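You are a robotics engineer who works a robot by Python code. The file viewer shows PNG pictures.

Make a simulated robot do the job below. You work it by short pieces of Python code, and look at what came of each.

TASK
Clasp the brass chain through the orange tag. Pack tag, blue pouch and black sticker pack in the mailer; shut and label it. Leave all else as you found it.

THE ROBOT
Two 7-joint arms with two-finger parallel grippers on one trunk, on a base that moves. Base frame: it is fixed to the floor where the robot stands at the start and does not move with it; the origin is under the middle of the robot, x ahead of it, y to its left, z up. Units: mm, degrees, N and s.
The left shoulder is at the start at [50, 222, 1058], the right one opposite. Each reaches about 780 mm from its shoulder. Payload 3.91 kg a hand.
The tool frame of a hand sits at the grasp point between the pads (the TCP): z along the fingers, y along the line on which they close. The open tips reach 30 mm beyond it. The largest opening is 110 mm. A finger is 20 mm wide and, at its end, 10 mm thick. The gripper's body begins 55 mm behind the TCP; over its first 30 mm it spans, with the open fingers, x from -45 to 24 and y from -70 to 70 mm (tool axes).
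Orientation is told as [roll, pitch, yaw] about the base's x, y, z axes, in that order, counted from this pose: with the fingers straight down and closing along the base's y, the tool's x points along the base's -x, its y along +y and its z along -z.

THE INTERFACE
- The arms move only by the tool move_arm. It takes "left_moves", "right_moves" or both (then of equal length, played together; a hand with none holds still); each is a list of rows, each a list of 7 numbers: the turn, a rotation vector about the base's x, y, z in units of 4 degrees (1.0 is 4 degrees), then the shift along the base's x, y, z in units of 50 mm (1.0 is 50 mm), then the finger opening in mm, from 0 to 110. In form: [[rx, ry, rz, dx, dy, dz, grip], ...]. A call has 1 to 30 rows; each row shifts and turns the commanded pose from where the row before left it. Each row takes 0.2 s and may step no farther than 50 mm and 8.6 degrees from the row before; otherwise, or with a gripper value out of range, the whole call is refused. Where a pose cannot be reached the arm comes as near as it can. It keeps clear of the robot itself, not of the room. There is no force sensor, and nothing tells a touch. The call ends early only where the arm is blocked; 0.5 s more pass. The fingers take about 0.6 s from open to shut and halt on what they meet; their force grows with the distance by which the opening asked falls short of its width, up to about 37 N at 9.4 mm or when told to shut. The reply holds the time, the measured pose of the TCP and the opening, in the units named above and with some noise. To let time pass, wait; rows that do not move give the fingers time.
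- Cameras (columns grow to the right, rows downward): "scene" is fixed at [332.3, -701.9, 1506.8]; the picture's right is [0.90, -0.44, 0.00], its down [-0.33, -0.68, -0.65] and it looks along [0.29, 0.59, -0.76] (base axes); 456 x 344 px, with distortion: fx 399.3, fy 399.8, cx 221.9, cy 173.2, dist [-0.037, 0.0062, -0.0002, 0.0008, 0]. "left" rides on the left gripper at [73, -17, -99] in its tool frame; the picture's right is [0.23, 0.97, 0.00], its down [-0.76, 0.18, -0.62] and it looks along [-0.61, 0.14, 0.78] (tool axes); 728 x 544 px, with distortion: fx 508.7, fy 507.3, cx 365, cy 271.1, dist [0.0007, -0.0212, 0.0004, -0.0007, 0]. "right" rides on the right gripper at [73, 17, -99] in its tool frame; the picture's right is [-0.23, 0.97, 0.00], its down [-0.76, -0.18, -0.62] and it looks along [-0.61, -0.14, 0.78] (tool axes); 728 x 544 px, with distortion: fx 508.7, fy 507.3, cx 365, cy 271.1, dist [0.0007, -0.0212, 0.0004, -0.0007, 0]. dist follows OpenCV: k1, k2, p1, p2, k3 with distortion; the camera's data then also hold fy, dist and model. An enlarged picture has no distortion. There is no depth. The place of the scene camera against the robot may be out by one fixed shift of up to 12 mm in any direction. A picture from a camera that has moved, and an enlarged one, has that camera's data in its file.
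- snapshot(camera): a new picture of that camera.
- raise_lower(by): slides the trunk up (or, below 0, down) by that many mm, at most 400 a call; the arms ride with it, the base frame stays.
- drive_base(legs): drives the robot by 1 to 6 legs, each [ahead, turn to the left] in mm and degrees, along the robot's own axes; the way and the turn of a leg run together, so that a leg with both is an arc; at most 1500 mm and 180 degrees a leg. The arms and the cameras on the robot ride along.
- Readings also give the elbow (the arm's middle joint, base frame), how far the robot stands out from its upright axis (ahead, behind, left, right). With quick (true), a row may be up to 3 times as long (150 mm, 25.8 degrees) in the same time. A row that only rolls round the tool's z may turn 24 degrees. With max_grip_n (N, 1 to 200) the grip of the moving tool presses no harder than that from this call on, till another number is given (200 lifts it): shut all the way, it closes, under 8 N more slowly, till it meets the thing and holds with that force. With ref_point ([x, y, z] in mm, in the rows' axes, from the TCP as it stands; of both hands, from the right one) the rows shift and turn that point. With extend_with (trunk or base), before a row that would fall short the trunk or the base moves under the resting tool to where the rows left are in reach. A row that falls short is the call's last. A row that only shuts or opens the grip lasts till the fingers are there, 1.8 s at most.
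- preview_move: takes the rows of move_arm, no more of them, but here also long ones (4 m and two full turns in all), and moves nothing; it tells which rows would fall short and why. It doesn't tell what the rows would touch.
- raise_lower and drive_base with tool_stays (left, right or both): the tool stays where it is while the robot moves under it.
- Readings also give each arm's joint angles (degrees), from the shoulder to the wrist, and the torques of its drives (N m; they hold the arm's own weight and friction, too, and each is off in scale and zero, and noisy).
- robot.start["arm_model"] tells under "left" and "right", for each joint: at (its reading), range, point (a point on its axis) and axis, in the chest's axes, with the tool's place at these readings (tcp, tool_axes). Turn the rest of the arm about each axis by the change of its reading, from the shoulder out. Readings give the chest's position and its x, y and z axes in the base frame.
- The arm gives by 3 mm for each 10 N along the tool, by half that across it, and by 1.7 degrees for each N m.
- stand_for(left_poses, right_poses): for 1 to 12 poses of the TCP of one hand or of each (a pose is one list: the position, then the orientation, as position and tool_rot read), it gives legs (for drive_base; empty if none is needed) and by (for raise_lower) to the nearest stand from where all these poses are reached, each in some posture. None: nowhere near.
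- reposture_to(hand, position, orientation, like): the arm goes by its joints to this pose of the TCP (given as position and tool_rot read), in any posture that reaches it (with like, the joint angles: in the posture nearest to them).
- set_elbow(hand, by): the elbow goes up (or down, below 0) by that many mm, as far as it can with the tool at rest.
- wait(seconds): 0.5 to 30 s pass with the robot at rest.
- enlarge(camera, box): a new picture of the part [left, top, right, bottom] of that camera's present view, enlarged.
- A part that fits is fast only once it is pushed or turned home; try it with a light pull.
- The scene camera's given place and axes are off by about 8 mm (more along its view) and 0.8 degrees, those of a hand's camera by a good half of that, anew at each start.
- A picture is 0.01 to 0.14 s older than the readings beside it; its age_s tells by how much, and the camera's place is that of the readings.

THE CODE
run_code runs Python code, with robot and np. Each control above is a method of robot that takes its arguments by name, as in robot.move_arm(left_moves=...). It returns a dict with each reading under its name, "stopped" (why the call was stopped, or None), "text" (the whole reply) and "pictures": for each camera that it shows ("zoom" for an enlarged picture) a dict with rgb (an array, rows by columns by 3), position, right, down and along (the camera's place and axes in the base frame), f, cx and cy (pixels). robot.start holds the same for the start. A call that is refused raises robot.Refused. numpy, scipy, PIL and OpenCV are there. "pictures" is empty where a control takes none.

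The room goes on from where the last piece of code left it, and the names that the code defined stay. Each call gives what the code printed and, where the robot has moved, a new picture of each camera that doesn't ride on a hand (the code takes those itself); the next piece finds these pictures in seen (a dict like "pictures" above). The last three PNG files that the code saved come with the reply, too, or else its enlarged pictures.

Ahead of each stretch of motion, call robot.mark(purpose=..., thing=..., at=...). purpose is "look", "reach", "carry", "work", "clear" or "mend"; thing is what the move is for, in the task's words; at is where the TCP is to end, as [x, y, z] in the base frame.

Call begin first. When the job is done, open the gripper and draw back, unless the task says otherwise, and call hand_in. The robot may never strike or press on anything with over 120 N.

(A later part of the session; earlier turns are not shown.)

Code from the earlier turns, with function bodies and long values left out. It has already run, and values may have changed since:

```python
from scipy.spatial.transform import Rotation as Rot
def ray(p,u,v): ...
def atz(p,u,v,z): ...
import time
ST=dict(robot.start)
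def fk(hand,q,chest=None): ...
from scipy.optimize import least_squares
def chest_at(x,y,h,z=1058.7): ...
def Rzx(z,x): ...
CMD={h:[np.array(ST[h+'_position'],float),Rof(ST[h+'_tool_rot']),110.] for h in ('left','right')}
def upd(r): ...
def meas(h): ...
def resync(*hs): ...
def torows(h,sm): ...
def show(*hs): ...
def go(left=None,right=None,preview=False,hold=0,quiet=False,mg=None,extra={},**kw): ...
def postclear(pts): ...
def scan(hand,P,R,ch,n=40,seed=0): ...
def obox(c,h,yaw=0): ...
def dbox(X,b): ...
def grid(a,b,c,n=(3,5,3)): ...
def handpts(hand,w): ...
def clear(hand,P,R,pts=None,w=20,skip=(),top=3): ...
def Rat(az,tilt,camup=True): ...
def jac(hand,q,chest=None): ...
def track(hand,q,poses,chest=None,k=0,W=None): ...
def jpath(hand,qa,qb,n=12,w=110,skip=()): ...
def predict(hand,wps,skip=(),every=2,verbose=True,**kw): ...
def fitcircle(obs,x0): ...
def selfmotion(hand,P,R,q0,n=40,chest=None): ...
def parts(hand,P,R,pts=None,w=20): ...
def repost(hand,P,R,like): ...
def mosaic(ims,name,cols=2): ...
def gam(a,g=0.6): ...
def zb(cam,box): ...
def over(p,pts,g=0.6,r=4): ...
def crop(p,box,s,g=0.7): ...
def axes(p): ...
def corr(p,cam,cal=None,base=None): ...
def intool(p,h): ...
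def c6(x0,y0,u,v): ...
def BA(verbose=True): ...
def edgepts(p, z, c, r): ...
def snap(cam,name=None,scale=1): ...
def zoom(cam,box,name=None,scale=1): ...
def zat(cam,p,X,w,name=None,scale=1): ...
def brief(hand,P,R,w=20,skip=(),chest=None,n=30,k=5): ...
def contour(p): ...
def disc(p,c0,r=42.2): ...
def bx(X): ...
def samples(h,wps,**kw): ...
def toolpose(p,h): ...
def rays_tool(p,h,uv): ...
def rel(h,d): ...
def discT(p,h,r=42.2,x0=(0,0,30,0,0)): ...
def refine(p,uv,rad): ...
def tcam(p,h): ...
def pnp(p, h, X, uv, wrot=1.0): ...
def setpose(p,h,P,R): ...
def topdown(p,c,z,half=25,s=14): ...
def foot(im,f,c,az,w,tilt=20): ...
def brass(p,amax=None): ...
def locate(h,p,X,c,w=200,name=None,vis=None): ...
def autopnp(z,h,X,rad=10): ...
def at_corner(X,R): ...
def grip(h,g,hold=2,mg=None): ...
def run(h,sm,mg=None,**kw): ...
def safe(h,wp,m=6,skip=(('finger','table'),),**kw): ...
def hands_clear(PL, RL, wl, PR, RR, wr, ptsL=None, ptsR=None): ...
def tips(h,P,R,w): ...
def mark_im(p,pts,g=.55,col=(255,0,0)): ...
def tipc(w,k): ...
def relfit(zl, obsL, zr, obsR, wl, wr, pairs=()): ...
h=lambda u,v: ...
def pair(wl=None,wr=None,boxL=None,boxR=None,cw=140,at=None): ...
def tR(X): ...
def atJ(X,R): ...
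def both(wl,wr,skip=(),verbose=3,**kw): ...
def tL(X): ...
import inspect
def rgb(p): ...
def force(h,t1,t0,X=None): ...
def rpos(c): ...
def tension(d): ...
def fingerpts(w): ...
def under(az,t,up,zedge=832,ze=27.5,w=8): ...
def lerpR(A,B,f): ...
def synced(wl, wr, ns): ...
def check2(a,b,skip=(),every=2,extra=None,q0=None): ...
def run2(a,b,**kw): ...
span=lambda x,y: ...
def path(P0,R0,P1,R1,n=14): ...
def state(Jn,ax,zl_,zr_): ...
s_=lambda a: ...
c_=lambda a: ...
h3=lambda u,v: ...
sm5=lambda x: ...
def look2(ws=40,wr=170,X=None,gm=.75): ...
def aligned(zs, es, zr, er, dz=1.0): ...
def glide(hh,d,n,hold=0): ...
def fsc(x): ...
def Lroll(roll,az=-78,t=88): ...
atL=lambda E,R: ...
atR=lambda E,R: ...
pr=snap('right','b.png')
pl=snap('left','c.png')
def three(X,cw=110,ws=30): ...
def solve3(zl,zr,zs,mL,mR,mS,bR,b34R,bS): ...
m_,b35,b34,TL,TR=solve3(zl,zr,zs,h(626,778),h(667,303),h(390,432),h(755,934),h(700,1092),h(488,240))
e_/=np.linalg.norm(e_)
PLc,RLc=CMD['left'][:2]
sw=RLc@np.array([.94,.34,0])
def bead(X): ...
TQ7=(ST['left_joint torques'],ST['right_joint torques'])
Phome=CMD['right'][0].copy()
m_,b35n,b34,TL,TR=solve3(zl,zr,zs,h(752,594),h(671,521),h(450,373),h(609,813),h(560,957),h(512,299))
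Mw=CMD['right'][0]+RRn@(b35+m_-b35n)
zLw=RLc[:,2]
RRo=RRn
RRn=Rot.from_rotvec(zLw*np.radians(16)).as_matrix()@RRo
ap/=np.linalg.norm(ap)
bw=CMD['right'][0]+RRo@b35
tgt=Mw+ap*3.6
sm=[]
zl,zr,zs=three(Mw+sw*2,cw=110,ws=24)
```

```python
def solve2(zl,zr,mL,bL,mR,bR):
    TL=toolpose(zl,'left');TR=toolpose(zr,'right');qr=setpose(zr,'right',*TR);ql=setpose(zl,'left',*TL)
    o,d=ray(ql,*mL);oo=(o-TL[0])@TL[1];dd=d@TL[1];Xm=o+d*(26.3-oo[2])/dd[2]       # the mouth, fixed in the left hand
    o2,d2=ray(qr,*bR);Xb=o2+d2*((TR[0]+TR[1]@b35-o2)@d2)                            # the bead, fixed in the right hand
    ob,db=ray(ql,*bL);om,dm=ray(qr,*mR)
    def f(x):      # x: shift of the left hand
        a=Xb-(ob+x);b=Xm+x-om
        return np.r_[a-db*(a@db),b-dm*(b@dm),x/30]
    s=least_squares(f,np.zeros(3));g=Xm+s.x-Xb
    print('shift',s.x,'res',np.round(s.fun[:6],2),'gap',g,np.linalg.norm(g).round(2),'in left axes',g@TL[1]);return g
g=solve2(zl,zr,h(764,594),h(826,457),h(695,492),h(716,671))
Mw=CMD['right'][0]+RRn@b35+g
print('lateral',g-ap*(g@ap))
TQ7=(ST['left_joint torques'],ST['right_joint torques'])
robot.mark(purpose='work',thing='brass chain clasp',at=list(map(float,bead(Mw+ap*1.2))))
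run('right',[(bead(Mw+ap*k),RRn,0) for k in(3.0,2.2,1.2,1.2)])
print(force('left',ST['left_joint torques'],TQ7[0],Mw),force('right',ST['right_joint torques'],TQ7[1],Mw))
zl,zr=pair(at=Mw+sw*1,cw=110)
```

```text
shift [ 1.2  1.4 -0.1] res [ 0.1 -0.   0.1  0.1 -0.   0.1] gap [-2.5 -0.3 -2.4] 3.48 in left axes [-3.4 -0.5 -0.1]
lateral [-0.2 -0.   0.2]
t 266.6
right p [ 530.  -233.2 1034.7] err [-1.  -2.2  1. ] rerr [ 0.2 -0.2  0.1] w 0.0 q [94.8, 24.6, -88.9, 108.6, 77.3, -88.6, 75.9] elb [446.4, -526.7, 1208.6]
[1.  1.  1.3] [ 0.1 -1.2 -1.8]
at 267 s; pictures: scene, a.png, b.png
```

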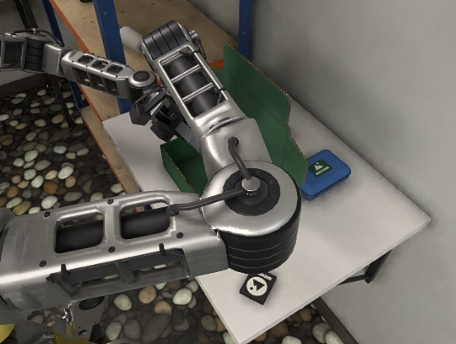

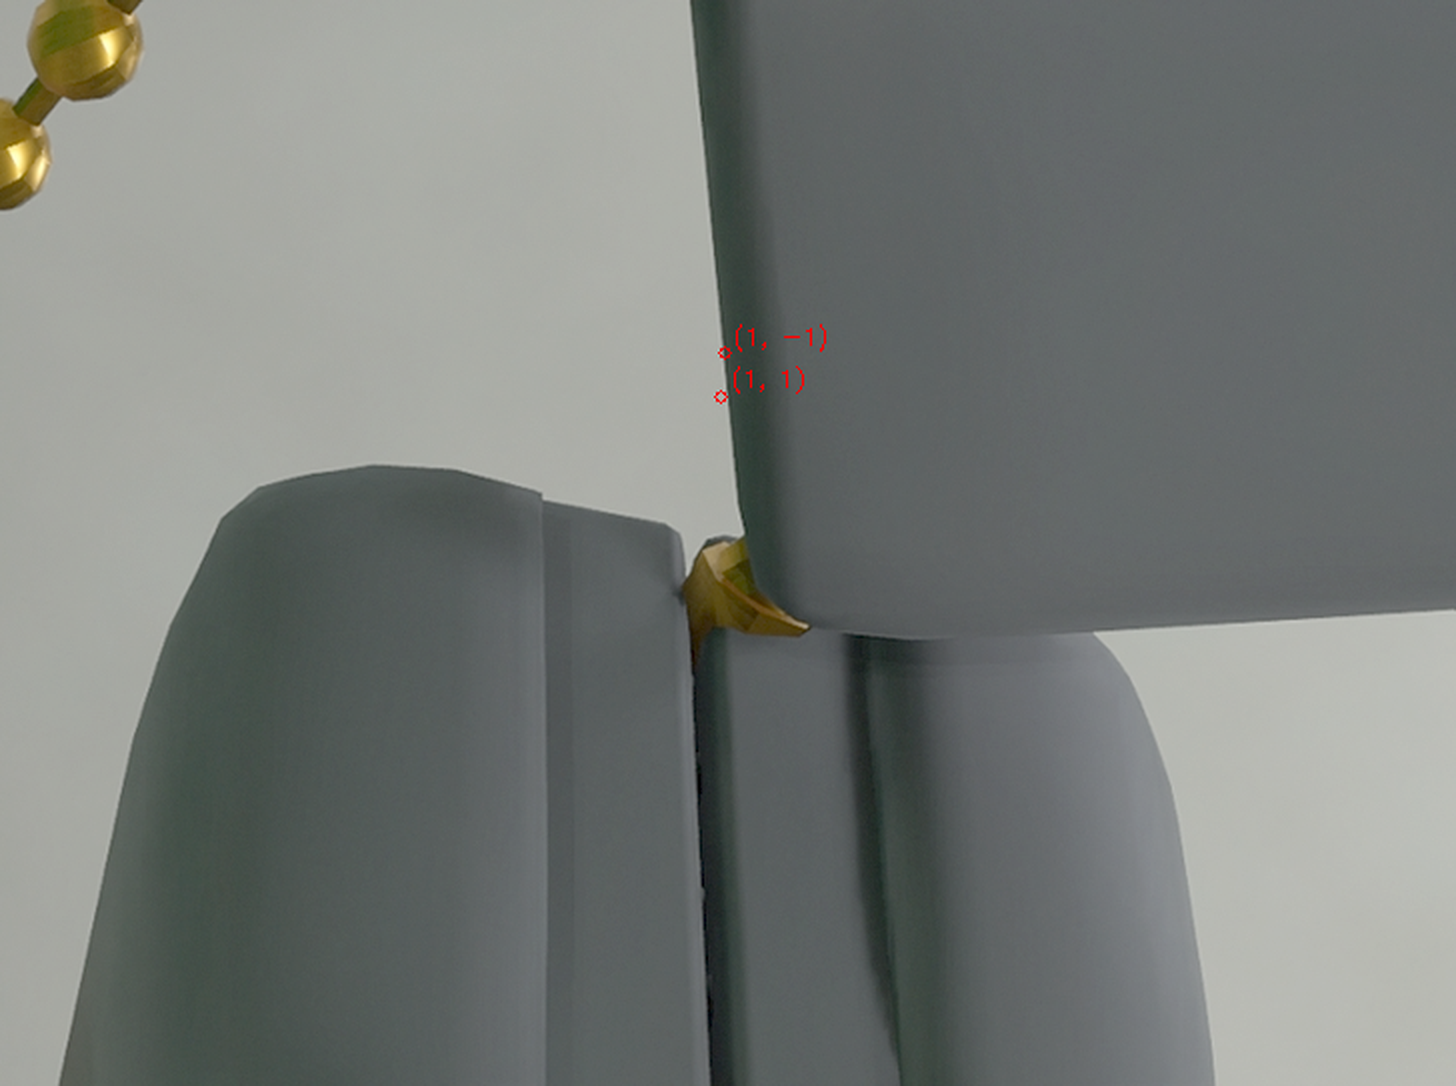

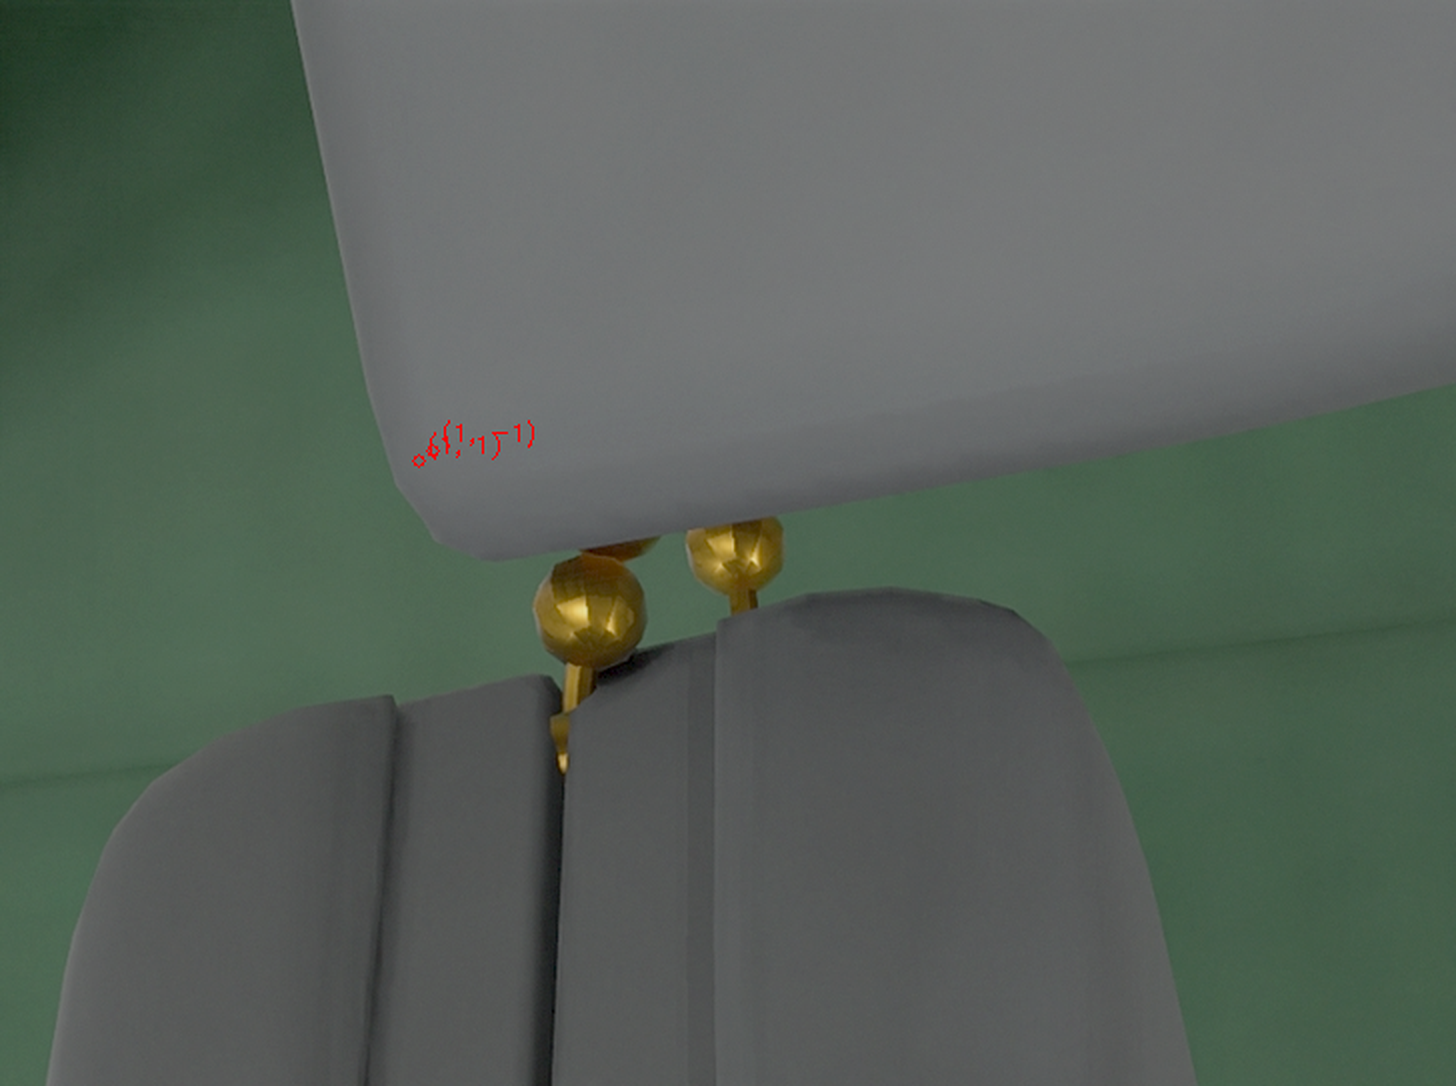

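```python
Phome=CMD['right'][0].copy()
robot.mark(purpose='work',thing='brass chain clasp, light pull',at=list(map(float,Phome+ap*5.5)))
r=run('right',[(Phome+ap*k,RRn,0) for k in(1.5,3.5,5.5)]);show('left')
print(force('left',ST['left_joint torques'],TQ7[0],Mw),force('right',ST['right_joint torques'],TQ7[1],Mw))
zl,zr=pair(at=Mw+sw*2,cw=110)
```

```text
t 268.1
right p [ 534.1 -231.8 1039.5] err [-0.5 -1.3  1.6] rerr [ 0.2 -0.   0.2] w 0.0 q [95.0, 24.3, -88.6, 107.7, 77.9, -88.8, 75.1] elb [445.5, -523.8, 1208.8]
left p [ 515.5 -207.8  998.4] err [ 1.3 -0.   2. ] rerr [ 0.  -0.4  0.1] w 0.0 q [45.5, 41.2, -67.7, 103.7, 145.4, -25.9, 144.1] elb [284.3, 193.9, 1025.1]
[-0.8 -2.2 -3.7] [ 1.7 -0.8  3.4]
at 269 s; pictures: scene, a.png, b.png
```

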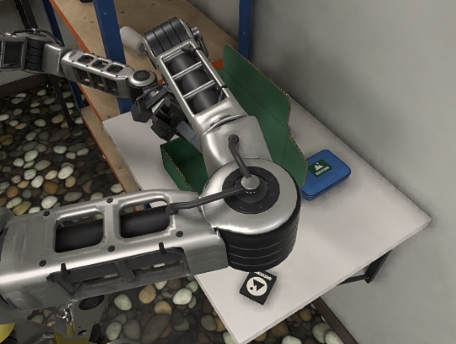

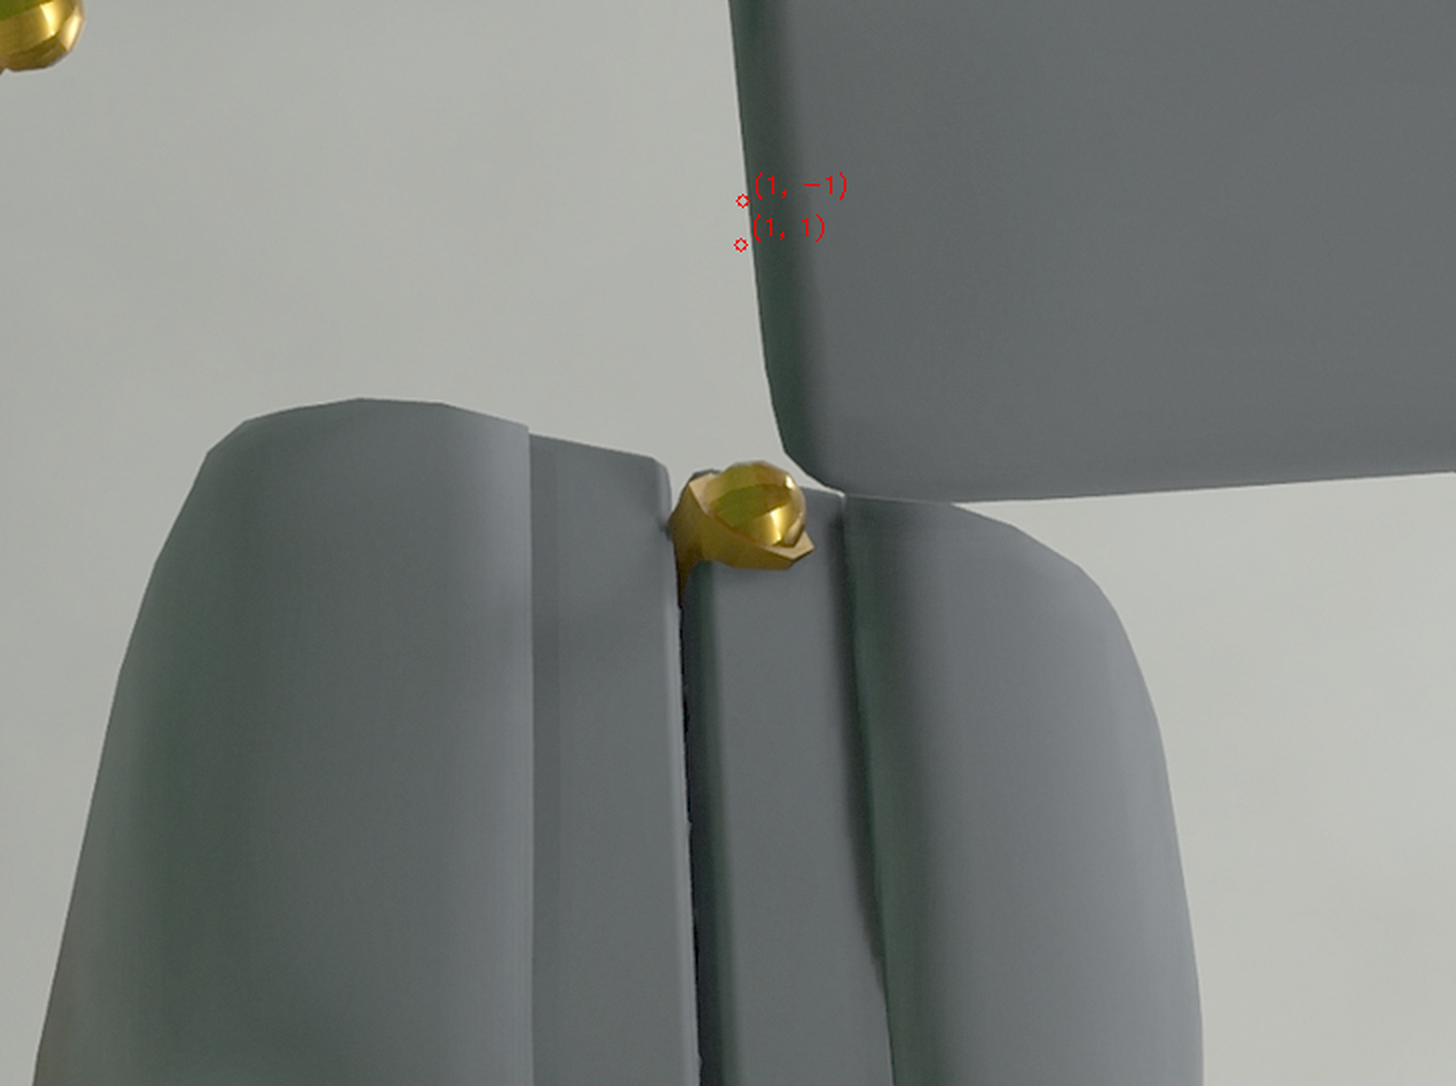

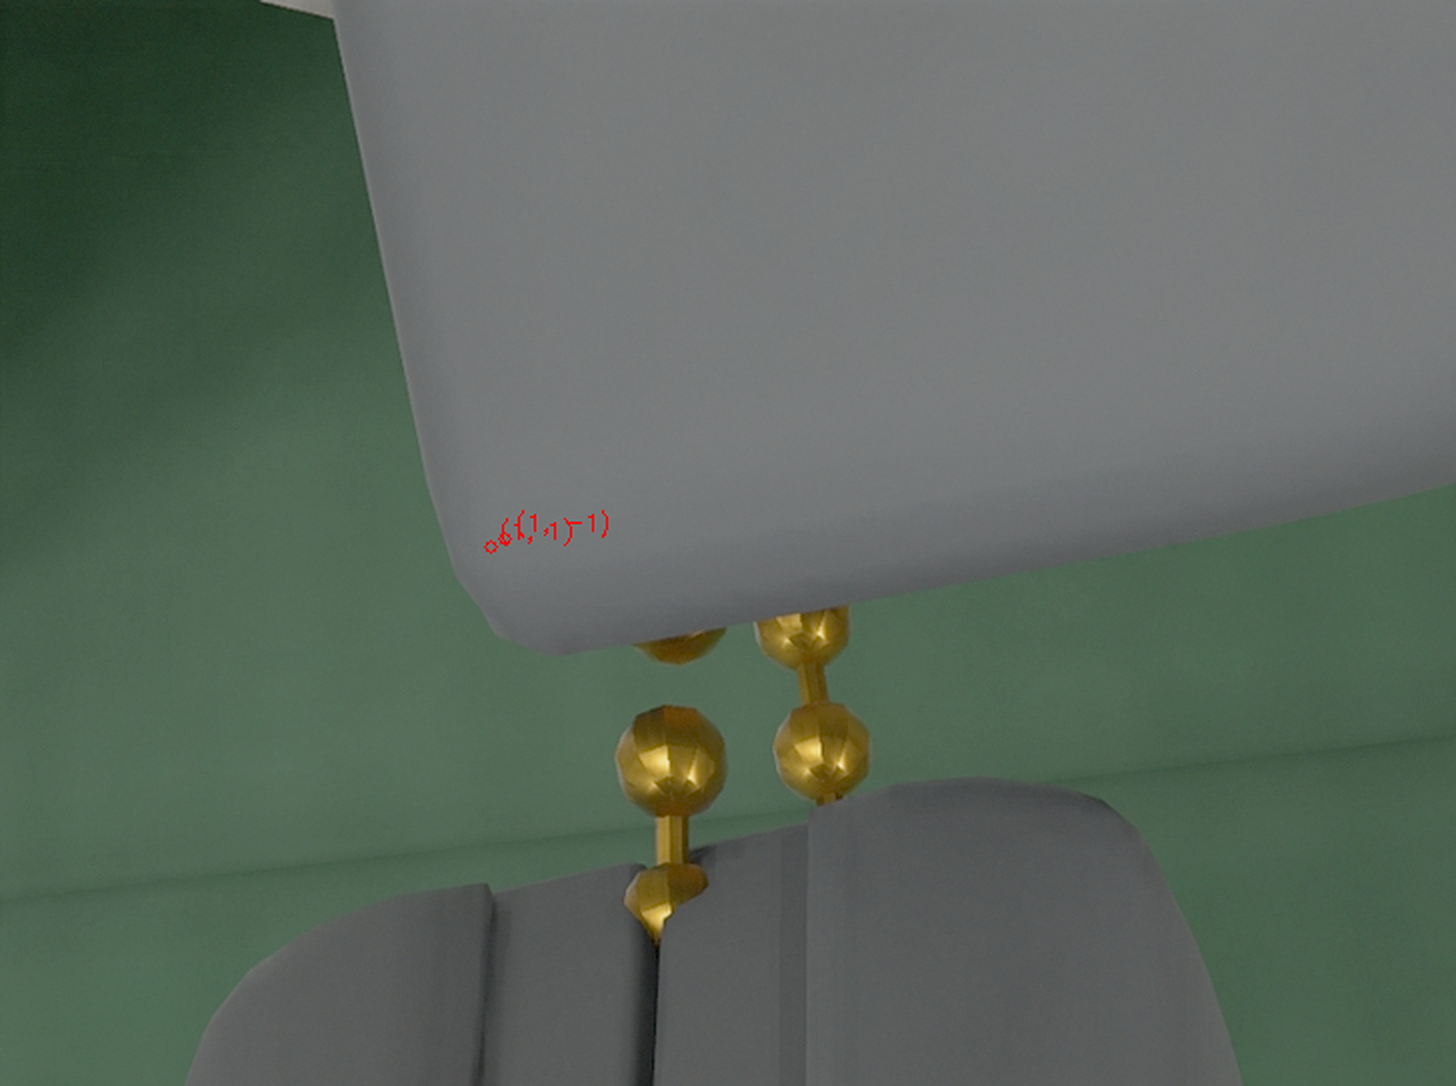

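```python
PLc,RLc=CMD['left'][:2];PRc,RRc=CMD['right'][:2]
PRe=PRc-ap*3.6                                   # no tension
Jn=np.array([512,-205,1002.])
a4=[];b4=[];N=8
for i in range(N+1):
    f=sm5(i/N);Q=Rot.from_rotvec(zLw*np.radians(36*f)).as_matrix();Jf=Mw+(Jn-Mw)*f
    a4.append((Jf+Q@(PLc-Mw),Q@RLc,0));b4.append((Jf+Q@(PRe-Mw),Q@RRc,0))
print(np.round(a4[-1][1][:,0],2),np.round(b4[-1][1][:,2],2),'axis',Q@ap)
PL4,RL4=a4[-1][:2]
for d_,g_ in ((0,8),(0,8),(5,8),(18,8),(45,8)):
    a4.append((PL4-RL4[:,2]*d_,RL4,g_));b4.append(b4[-1])
check2(a4,b4,skip=('tag',),every=2)
print(robot.preview_move(left_moves=torows('left',a4),right_moves=torows('right',b4))['text'])
```

```text
[0.3 0.  0.9] [ 0.8  0.1 -0.6] axis [ 0.1 -0.   1. ]
0 [ 46.  41. -68. 104. 145. -26. 144.] [ 95.  24. -89. 108.  78. -89.  76.] (35, 'cam', 'lid') (84, 'body', 'lid') (4.3, 'rtipA', 'ltipB') miss 0.0 
2 [ 45.  41. -67. 104. 144. -26. 141.] [ 95.  25. -90. 111.  74. -88.  79.] (38, 'cam', 'lid') (93, 'body', 'lid') (4.3, 'rtipA', 'ltipB') miss 0.0 
4 [ 41.  42. -63. 105. 141. -29. 129.] [ 96.  24. -94. 122.  58. -89.  92.] (43, 'body', 'box') (108, 'finger', 'lid') (4.3, 'rtipA', 'ltipB') miss 0.0 
6 [ 37.  43. -58. 106. 137. -31. 117.] [  95.   20. -100.  129.   40.  -95.  105.] (52, 'body', 'box') (118, 'finger', 'lid') (4.3, 'rtipA', 'ltipB') miss 0.0 
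8 [ 36.  43. -57. 106. 137. -32. 114.] [  95.   18. -102.  130.   35.  -97.  108.] (55, 'body', 'box') (120, 'finger', 'lid') (4.3, 'rtipA', 'ltipB') miss 0.0 
10 [ 36.  43. -57. 106. 137. -32. 114.] [  95.   18. -102.  130.   35.  -97.  108.] (55, 'body', 'box') (120, 'finger', 'lid') (5.1, 'rtipA', 'ltipB') miss 0.0 
12 [ 34.  46. -55. 107. 139. -34. 112.] [  95.   18. -102.  130.   35.  -97.  108.] (56, 'body', 'box') (120, 'finger', 'lid') (6.5, 'ltipB', 'rtipA') miss 0.0 
13 [ 31.  50. -51. 108. 142. -37. 110.] [  95.   18. -102.  130.   35.  -97.  108.] (57, 'body', 'box') (120, 'finger', 'lid') (22.8, 'ltipA', 'rfing') miss 0.0 
every row is in reach
at 271 s; pictures: scene
```

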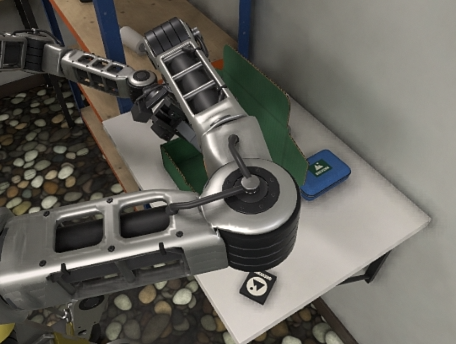

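```python
a4=[(PLc,RLc,0),(PLc,RLc,0),(PLc,RLc,6),(PLc,RLc,6)];b4=[(PRc-ap*2,RRc,0)]+[(PRe,RRc,0)]*3
N=7
for i in range(1,N+1):
    f=sm5(i/N);Q=Rot.from_rotvec(zLw*np.radians(36*f)).as_matrix();Jf=Mw+(Jn-Mw)*f
    a4.append((Jf+Q@(PLc+RLc@np.array([-1.0,0,1.5])*min(1,i/2)-Mw),Q@RLc,6));b4.append((Jf+Q@(PRe-Mw),Q@RRc,0))
PL4,RL4=a4[-1][:2]
for d_ in (3,9,22,45,70):
    a4.append((PL4-RL4[:,2]*d_,RL4,6));b4.append(b4[-1])
robot.mark(purpose='clear',thing='brass chain sleeve',at=list(map(float,a4[-1][0])))
run2(a4,b4)
time.sleep(1)
pl=snap('left');zl=zat('left',pl,Jn+[0,0,-35],330,'a.png',2);pr=snap('right');zr=zat('right',pr,Jn+[0,0,-12],260,'b.png',2)
```

```text
Traceback (most recent call last):
  File "code161", line 10, in <module>
    run2(a4,b4)
    ~~~~^^^^^^^
  File "code124", line 33, in run2
    r=upd(robot.move_arm(left_moves=torows('left',a[i:i+30]),right_moves=torows('right',b[i:i+30]),**kw))
          ~~~~~~~~~~~~~~^^^^^^^^^^^^^^^^^^^^^^^^^^^^^^^^^^^^^^^^^^^^^^^^^^^^^^^^^^^^^^^^^^^^^^^^^^^^^^^^
Refused: row 8 steps farther than a row can; nothing moved
at 271 s; pictures: scene
```

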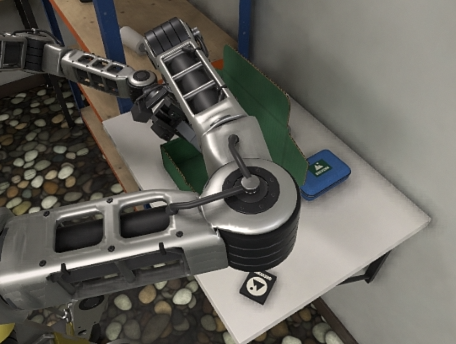

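```python
a4=[(PLc,RLc,0),(PLc,RLc,0),(PLc,RLc,6),(PLc,RLc,6)];b4=[(PRc-ap*2,RRc,0)]+[(PRe,RRc,0)]*3
N=8
sm3=lambda x:np.clip(x,0,1)**2*(3-2*np.clip(x,0,1))
for i in range(1,N+1):
    f=sm3(i/N);Q=Rot.from_rotvec(zLw*np.radians(36*f)).as_matrix();Jf=Mw+(Jn-Mw)*f
    a4.append((Jf+Q@(PLc+RLc@np.array([-1.0,0,1.5])*min(1,i/2)-Mw),Q@RLc,6));b4.append((Jf+Q@(PRe-Mw),Q@RRc,0))
PL4,RL4=a4[-1][:2]
for d_ in (3,9,22,45,70):
    a4.append((PL4-RL4[:,2]*d_,RL4,6));b4.append(b4[-1])
robot.mark(purpose='clear',thing='brass chain sleeve',at=list(map(float,a4[-1][0])))
run2(a4,b4)
time.sleep(1)
pl=snap('left');zl=zat('left',pl,Jn+[0,0,-35],330,'a.png',2);pr=snap('right');zr=zat('right',pr,Jn+[0,0,-12],260,'b.png',2)
```

```text
t 275.4
left p [ 488.5 -113.7  993.7] err [-0.6  0.1 -0.2] rerr [ 0.  -0.   0.2] w 6.0 q [27.0, 52.2, -46.7, 107.1, 143.6, -41.0, 107.4] elb [210.2, 233.2, 1022.3]
right p [ 496.4 -210.9 1033.9] err [-0.1 -1.8  2.7] rerr [-0.  -0.2  0.2] w 0.0 q [93.0, 18.5, -102.0, 130.6, 34.0, -97.5, 107.0] elb [453.8, -496.4, 1195.9]
at 278 s; pictures: scene, a.png, b.png
```

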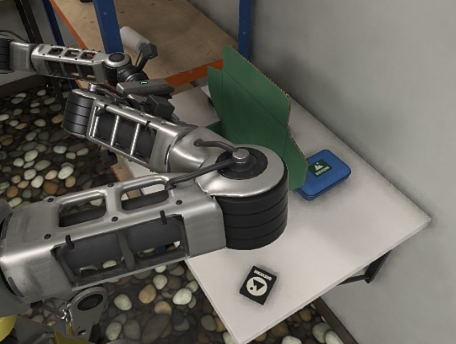

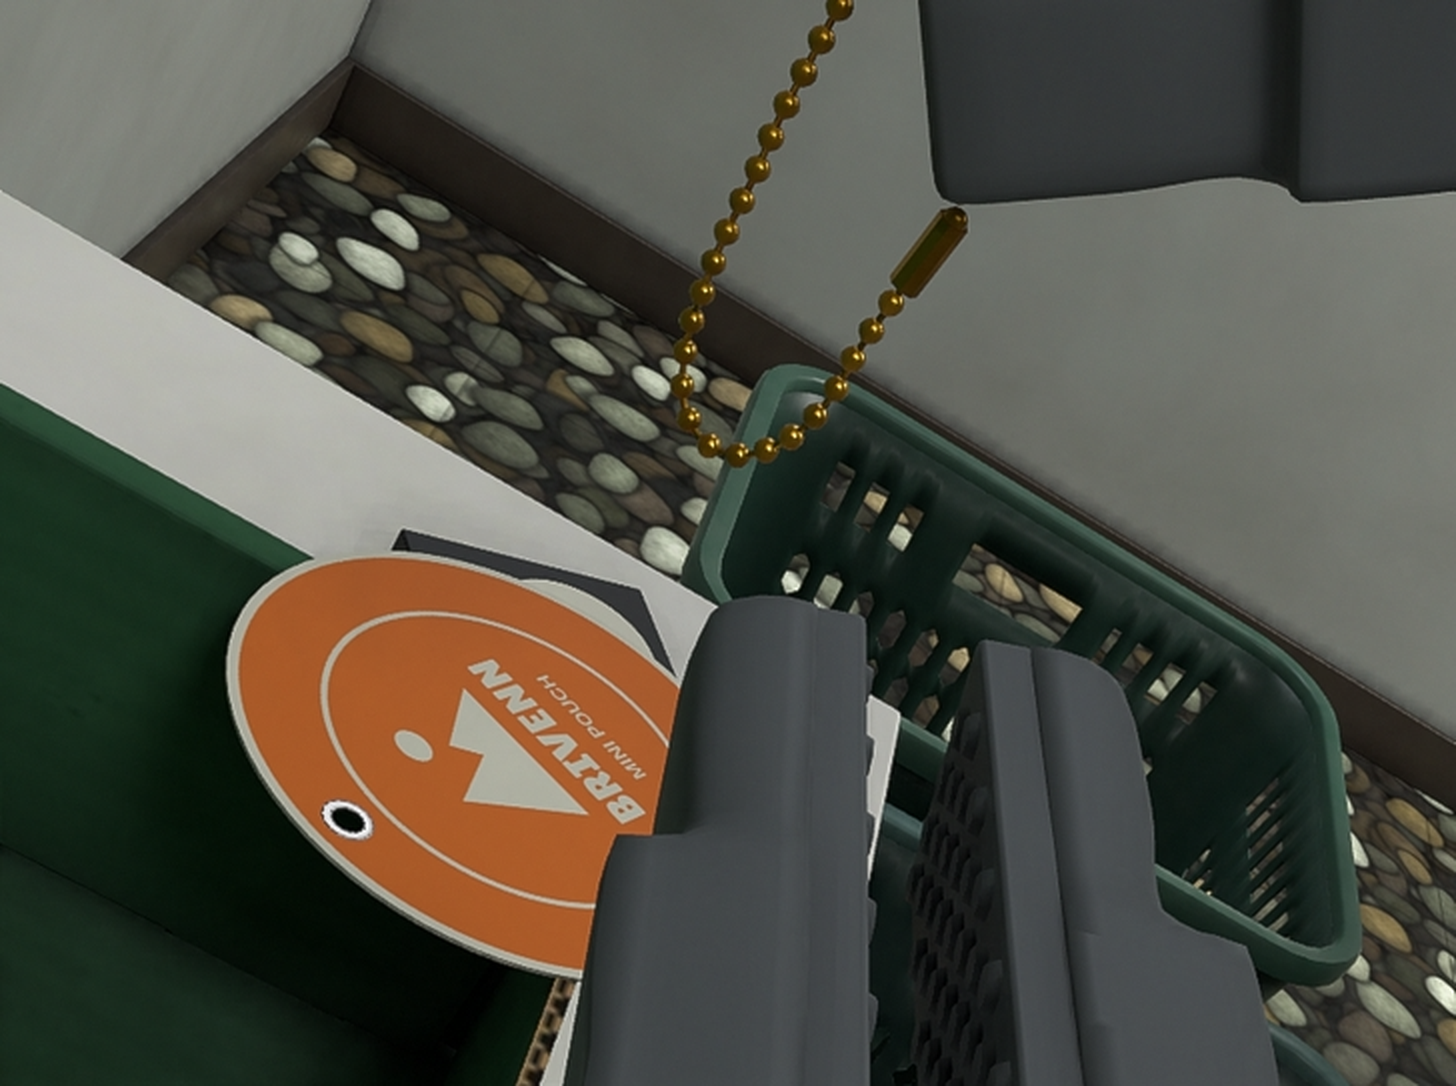

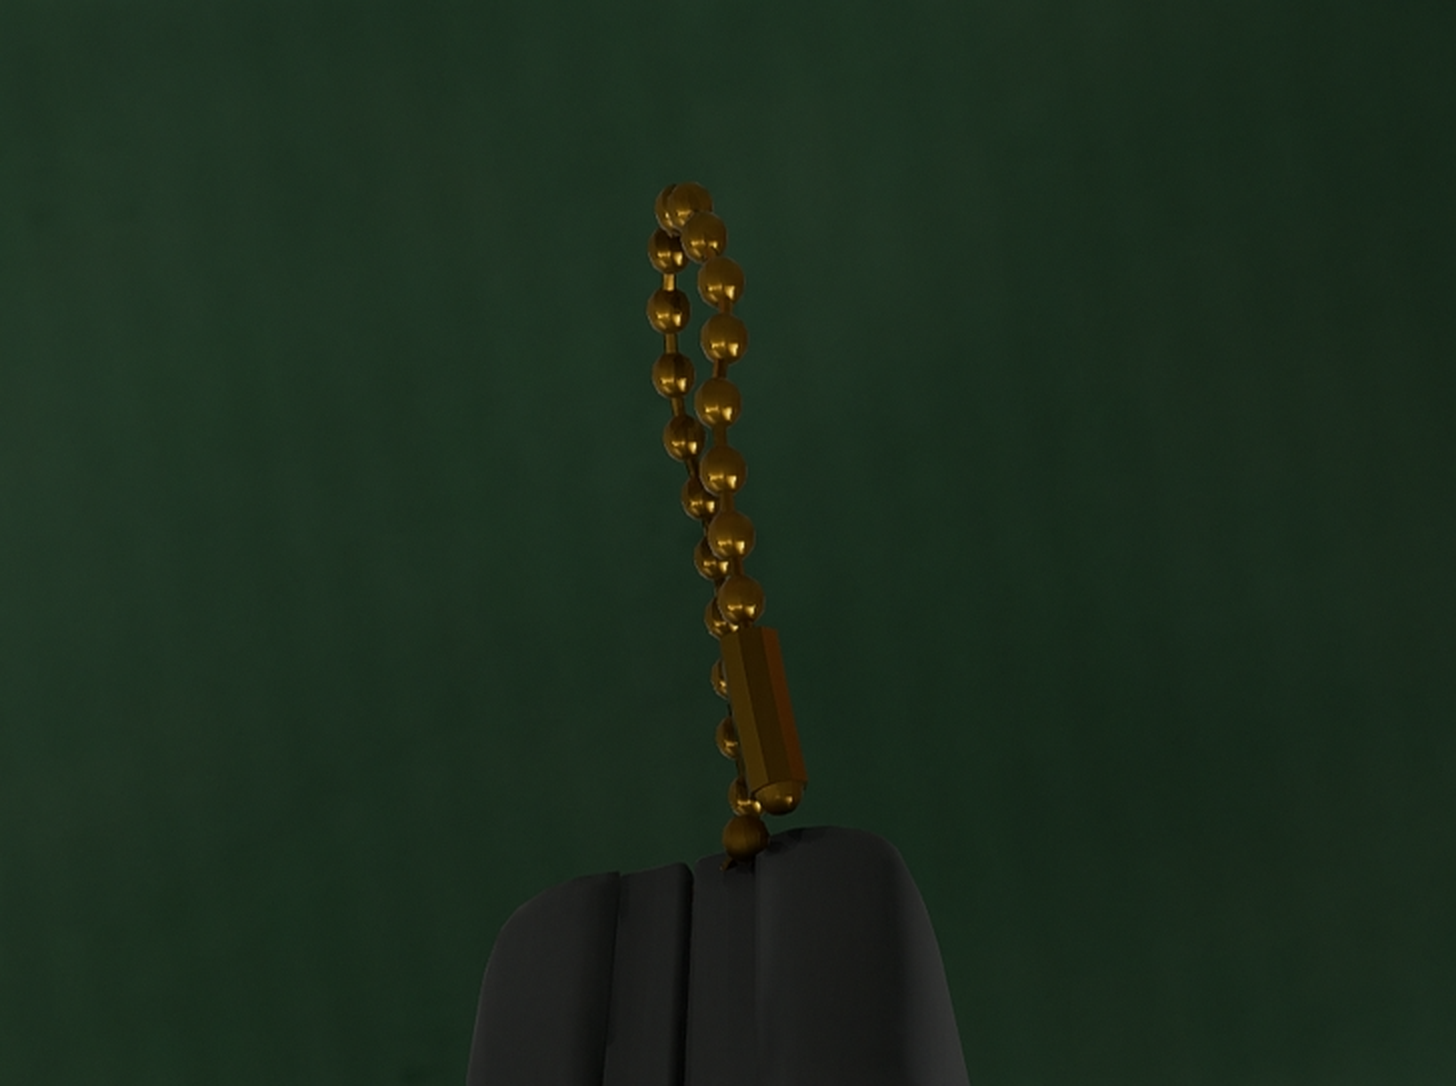

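```python
time.sleep(1)
pl=snap('left','a.png',2);pr=snap('right','b.png',2);ps=snap('scene')
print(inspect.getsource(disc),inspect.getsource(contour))
zl=zat('left',pl,[520,-290,875],260,'c.png',2)
```

```text
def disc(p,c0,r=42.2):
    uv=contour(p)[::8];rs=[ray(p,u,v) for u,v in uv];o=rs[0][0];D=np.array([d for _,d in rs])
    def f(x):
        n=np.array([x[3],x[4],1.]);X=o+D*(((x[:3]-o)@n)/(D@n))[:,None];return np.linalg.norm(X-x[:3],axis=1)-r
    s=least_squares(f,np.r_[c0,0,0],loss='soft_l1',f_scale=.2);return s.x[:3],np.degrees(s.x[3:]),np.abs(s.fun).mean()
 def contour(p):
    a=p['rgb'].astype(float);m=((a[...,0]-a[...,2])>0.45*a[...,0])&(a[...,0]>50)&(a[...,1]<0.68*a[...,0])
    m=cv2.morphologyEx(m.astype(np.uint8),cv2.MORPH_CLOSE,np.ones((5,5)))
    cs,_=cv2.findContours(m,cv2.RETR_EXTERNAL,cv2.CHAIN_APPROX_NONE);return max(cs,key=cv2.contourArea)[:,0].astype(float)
at 279 s; pictures: a.png, b.png, c.png
```

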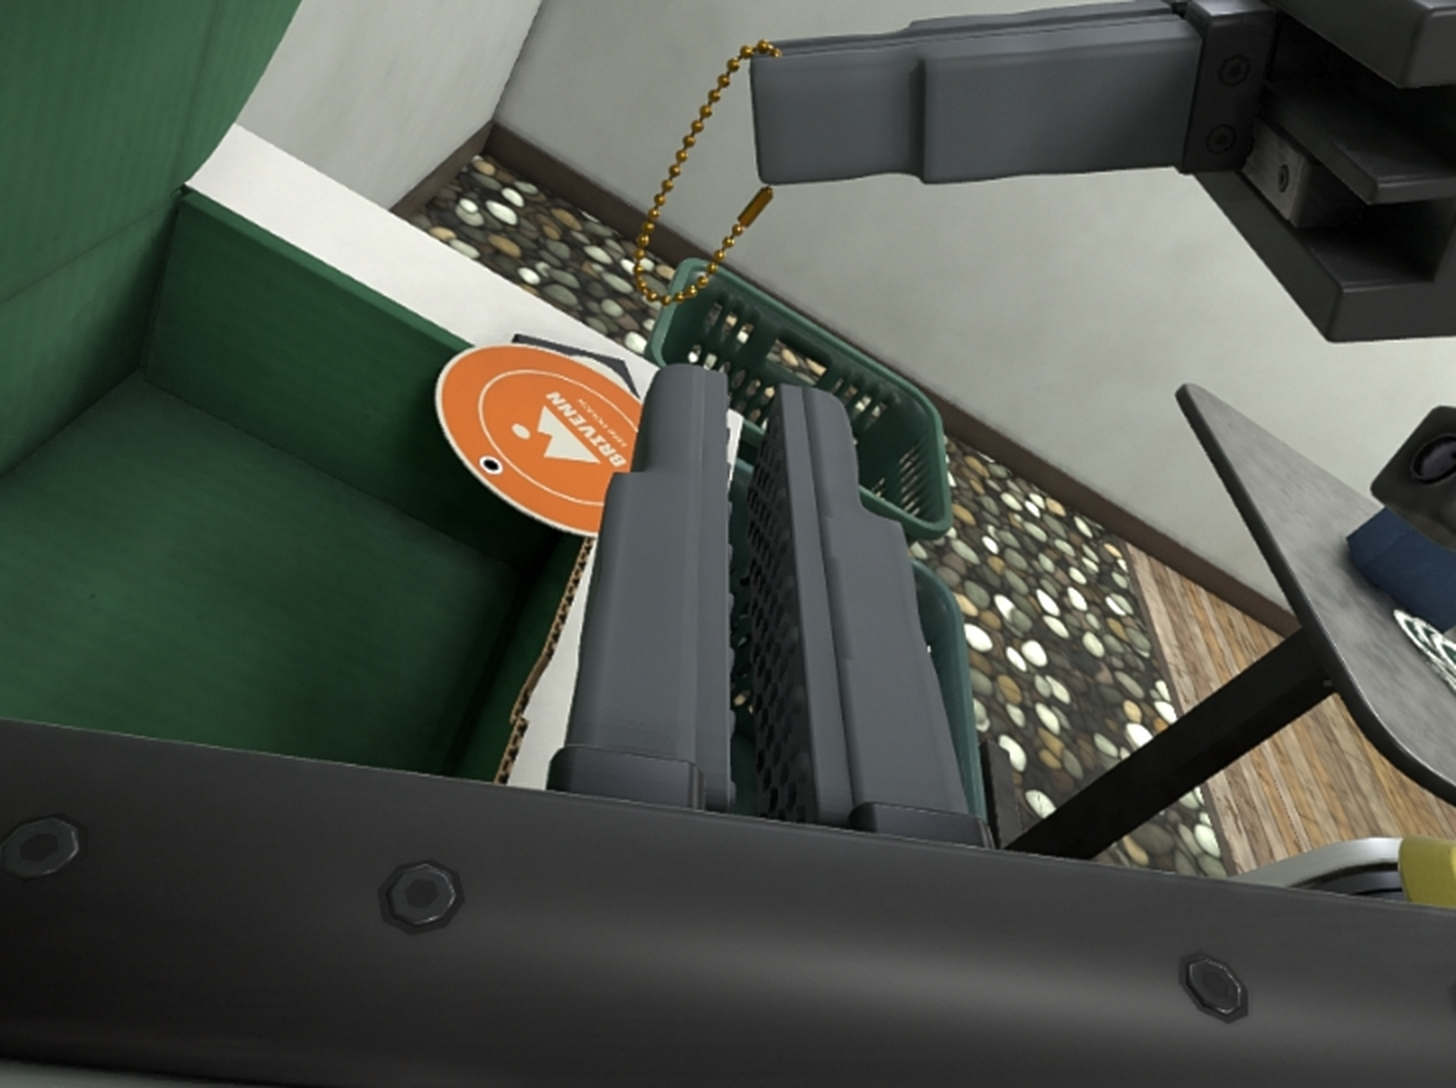

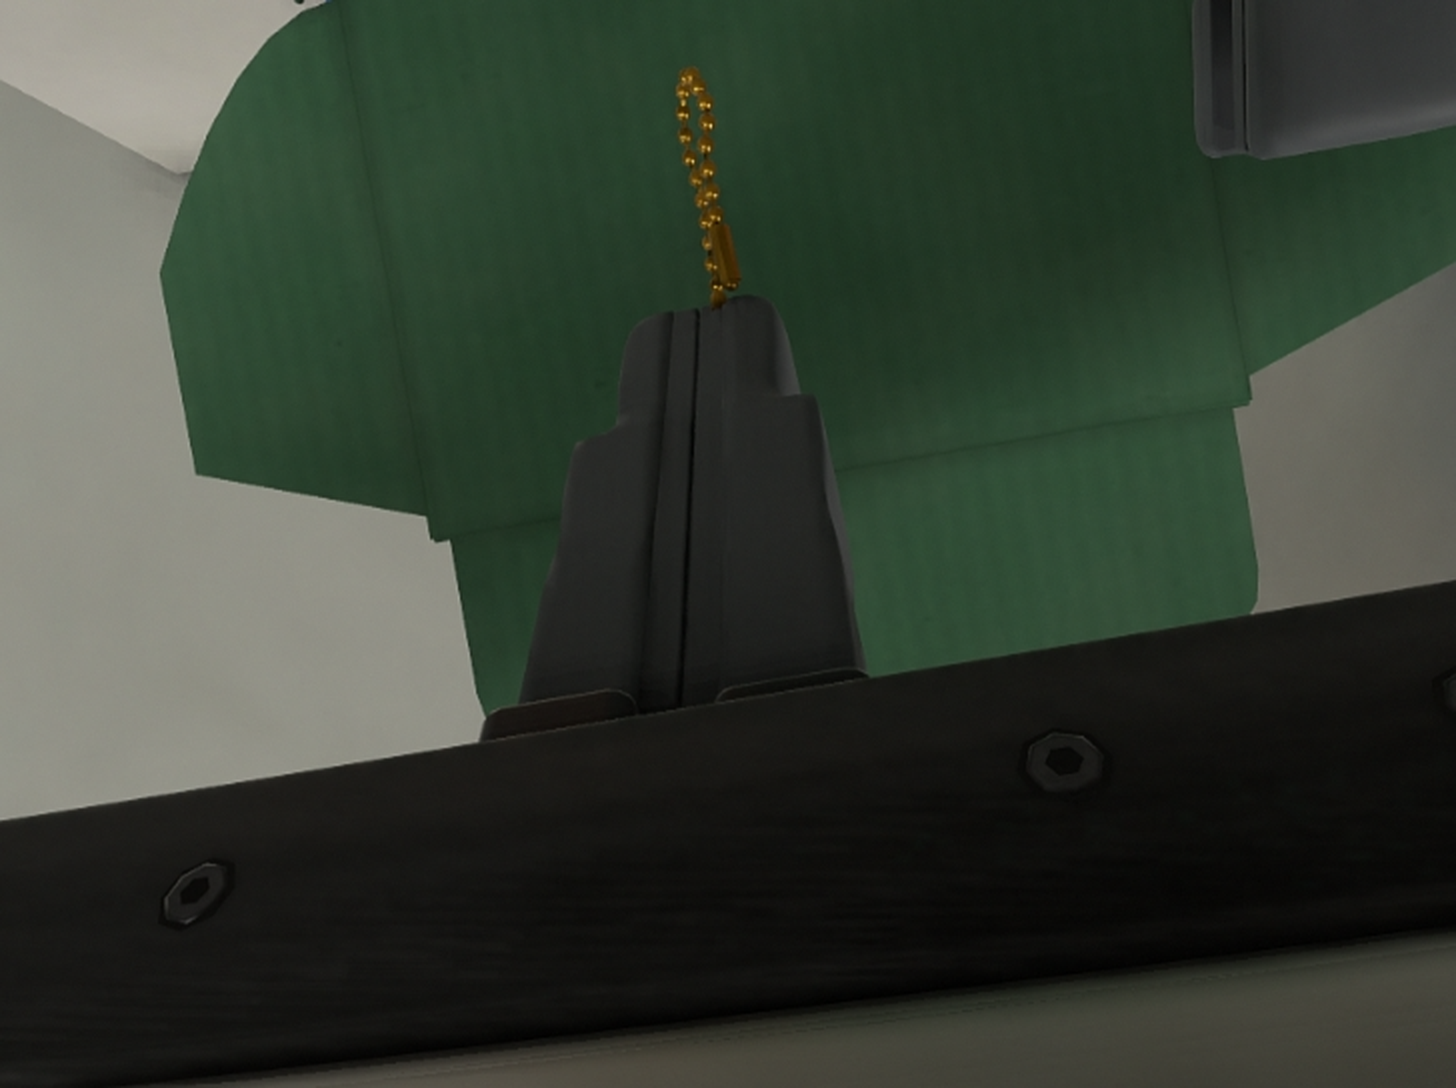

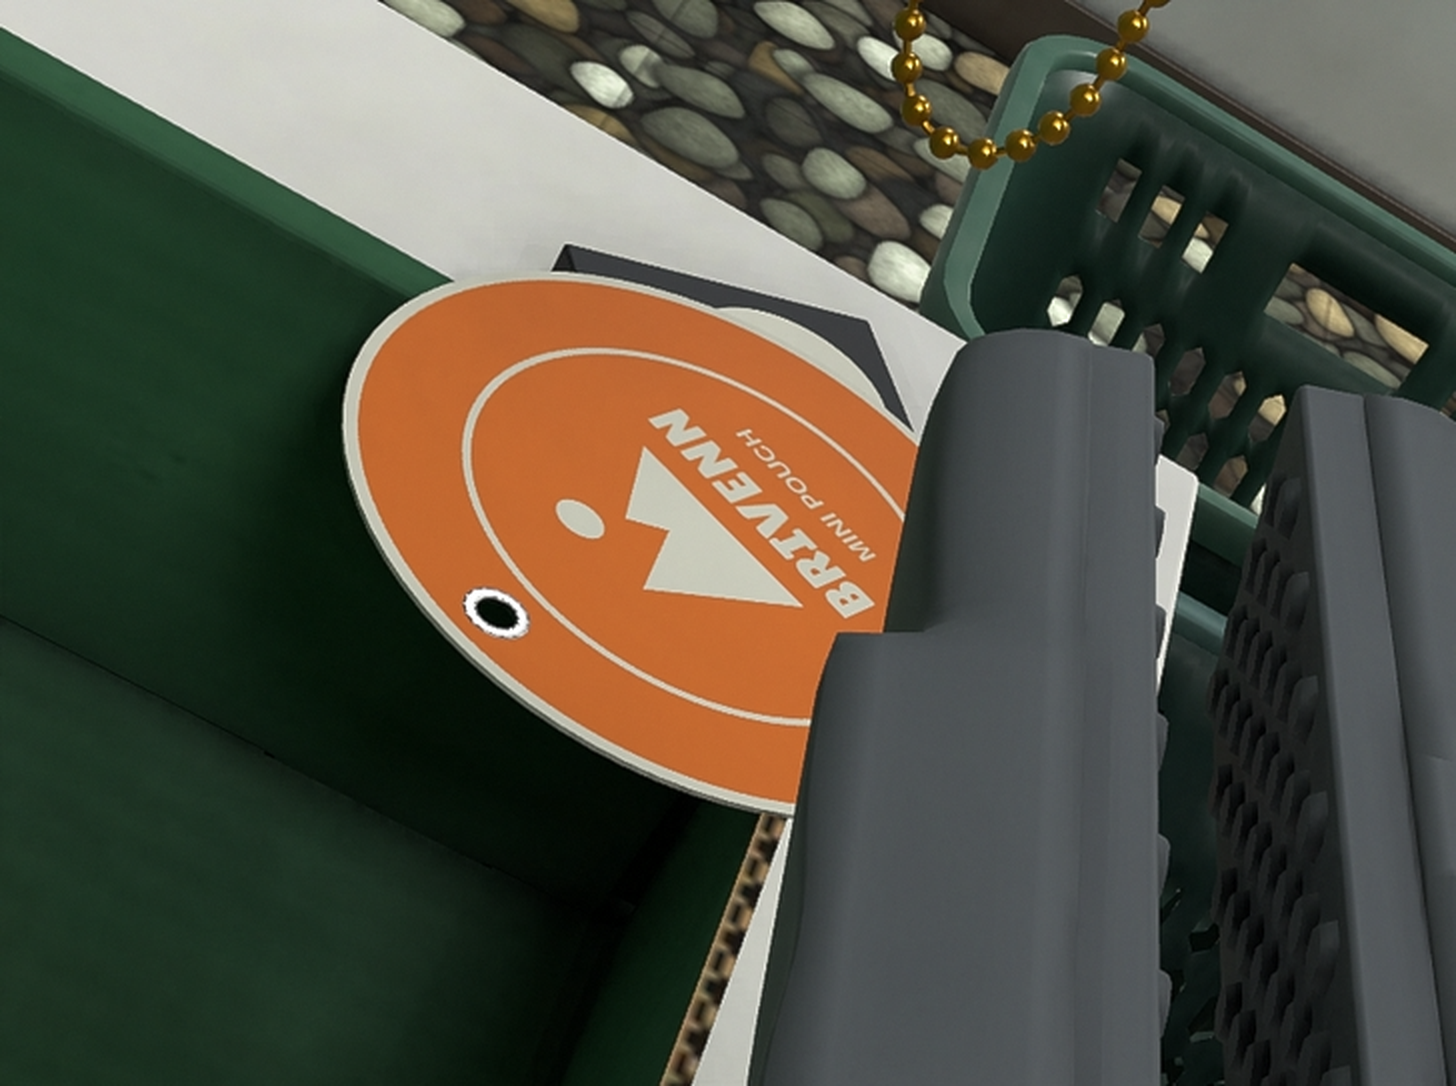

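```python
ey=atz(zl,*h(496,613),876);print('eyelet',ey,bx(ey))
rim=[(343,420),(362,335),(440,284),(550,270),(680,293),(800,342),(910,425),(370,520),(450,640),(560,730),(680,790),(780,813)]
Xr=np.array([atz(zl,*h(*p_),876) for p_ in rim])
s=least_squares(lambda x:np.linalg.norm(Xr[:,:2]-x[:2],axis=1)-x[2],[515,-295,44]);print(s.x,np.round(s.fun,1),bx(np.r_[s.x[:2],876]))
TAGC=np.r_[s.x[:2],876];print('eyelet azimuth',np.degrees(np.arctan2(*(ey-TAGC)[[1,0]])),np.linalg.norm(ey-TAGC))
zl,zr=pair(at=Jn+[0,0,-8],cw=150)
```

```text
eyelet [ 535.8 -254.8  876. ] [ 35.4  53.6 876. ]
[ 520.7 -290.3   45.9] [-0.4  0.1 -0.4 -0.3  0.2  1.  -0.6 -0.3  0.7  0.8  0.3 -1.1] [ 16.8  19.8 876. ]
eyelet azimuth 67.01818209532242 38.58754913351313
at 279 s; pictures: a.png, b.png
```

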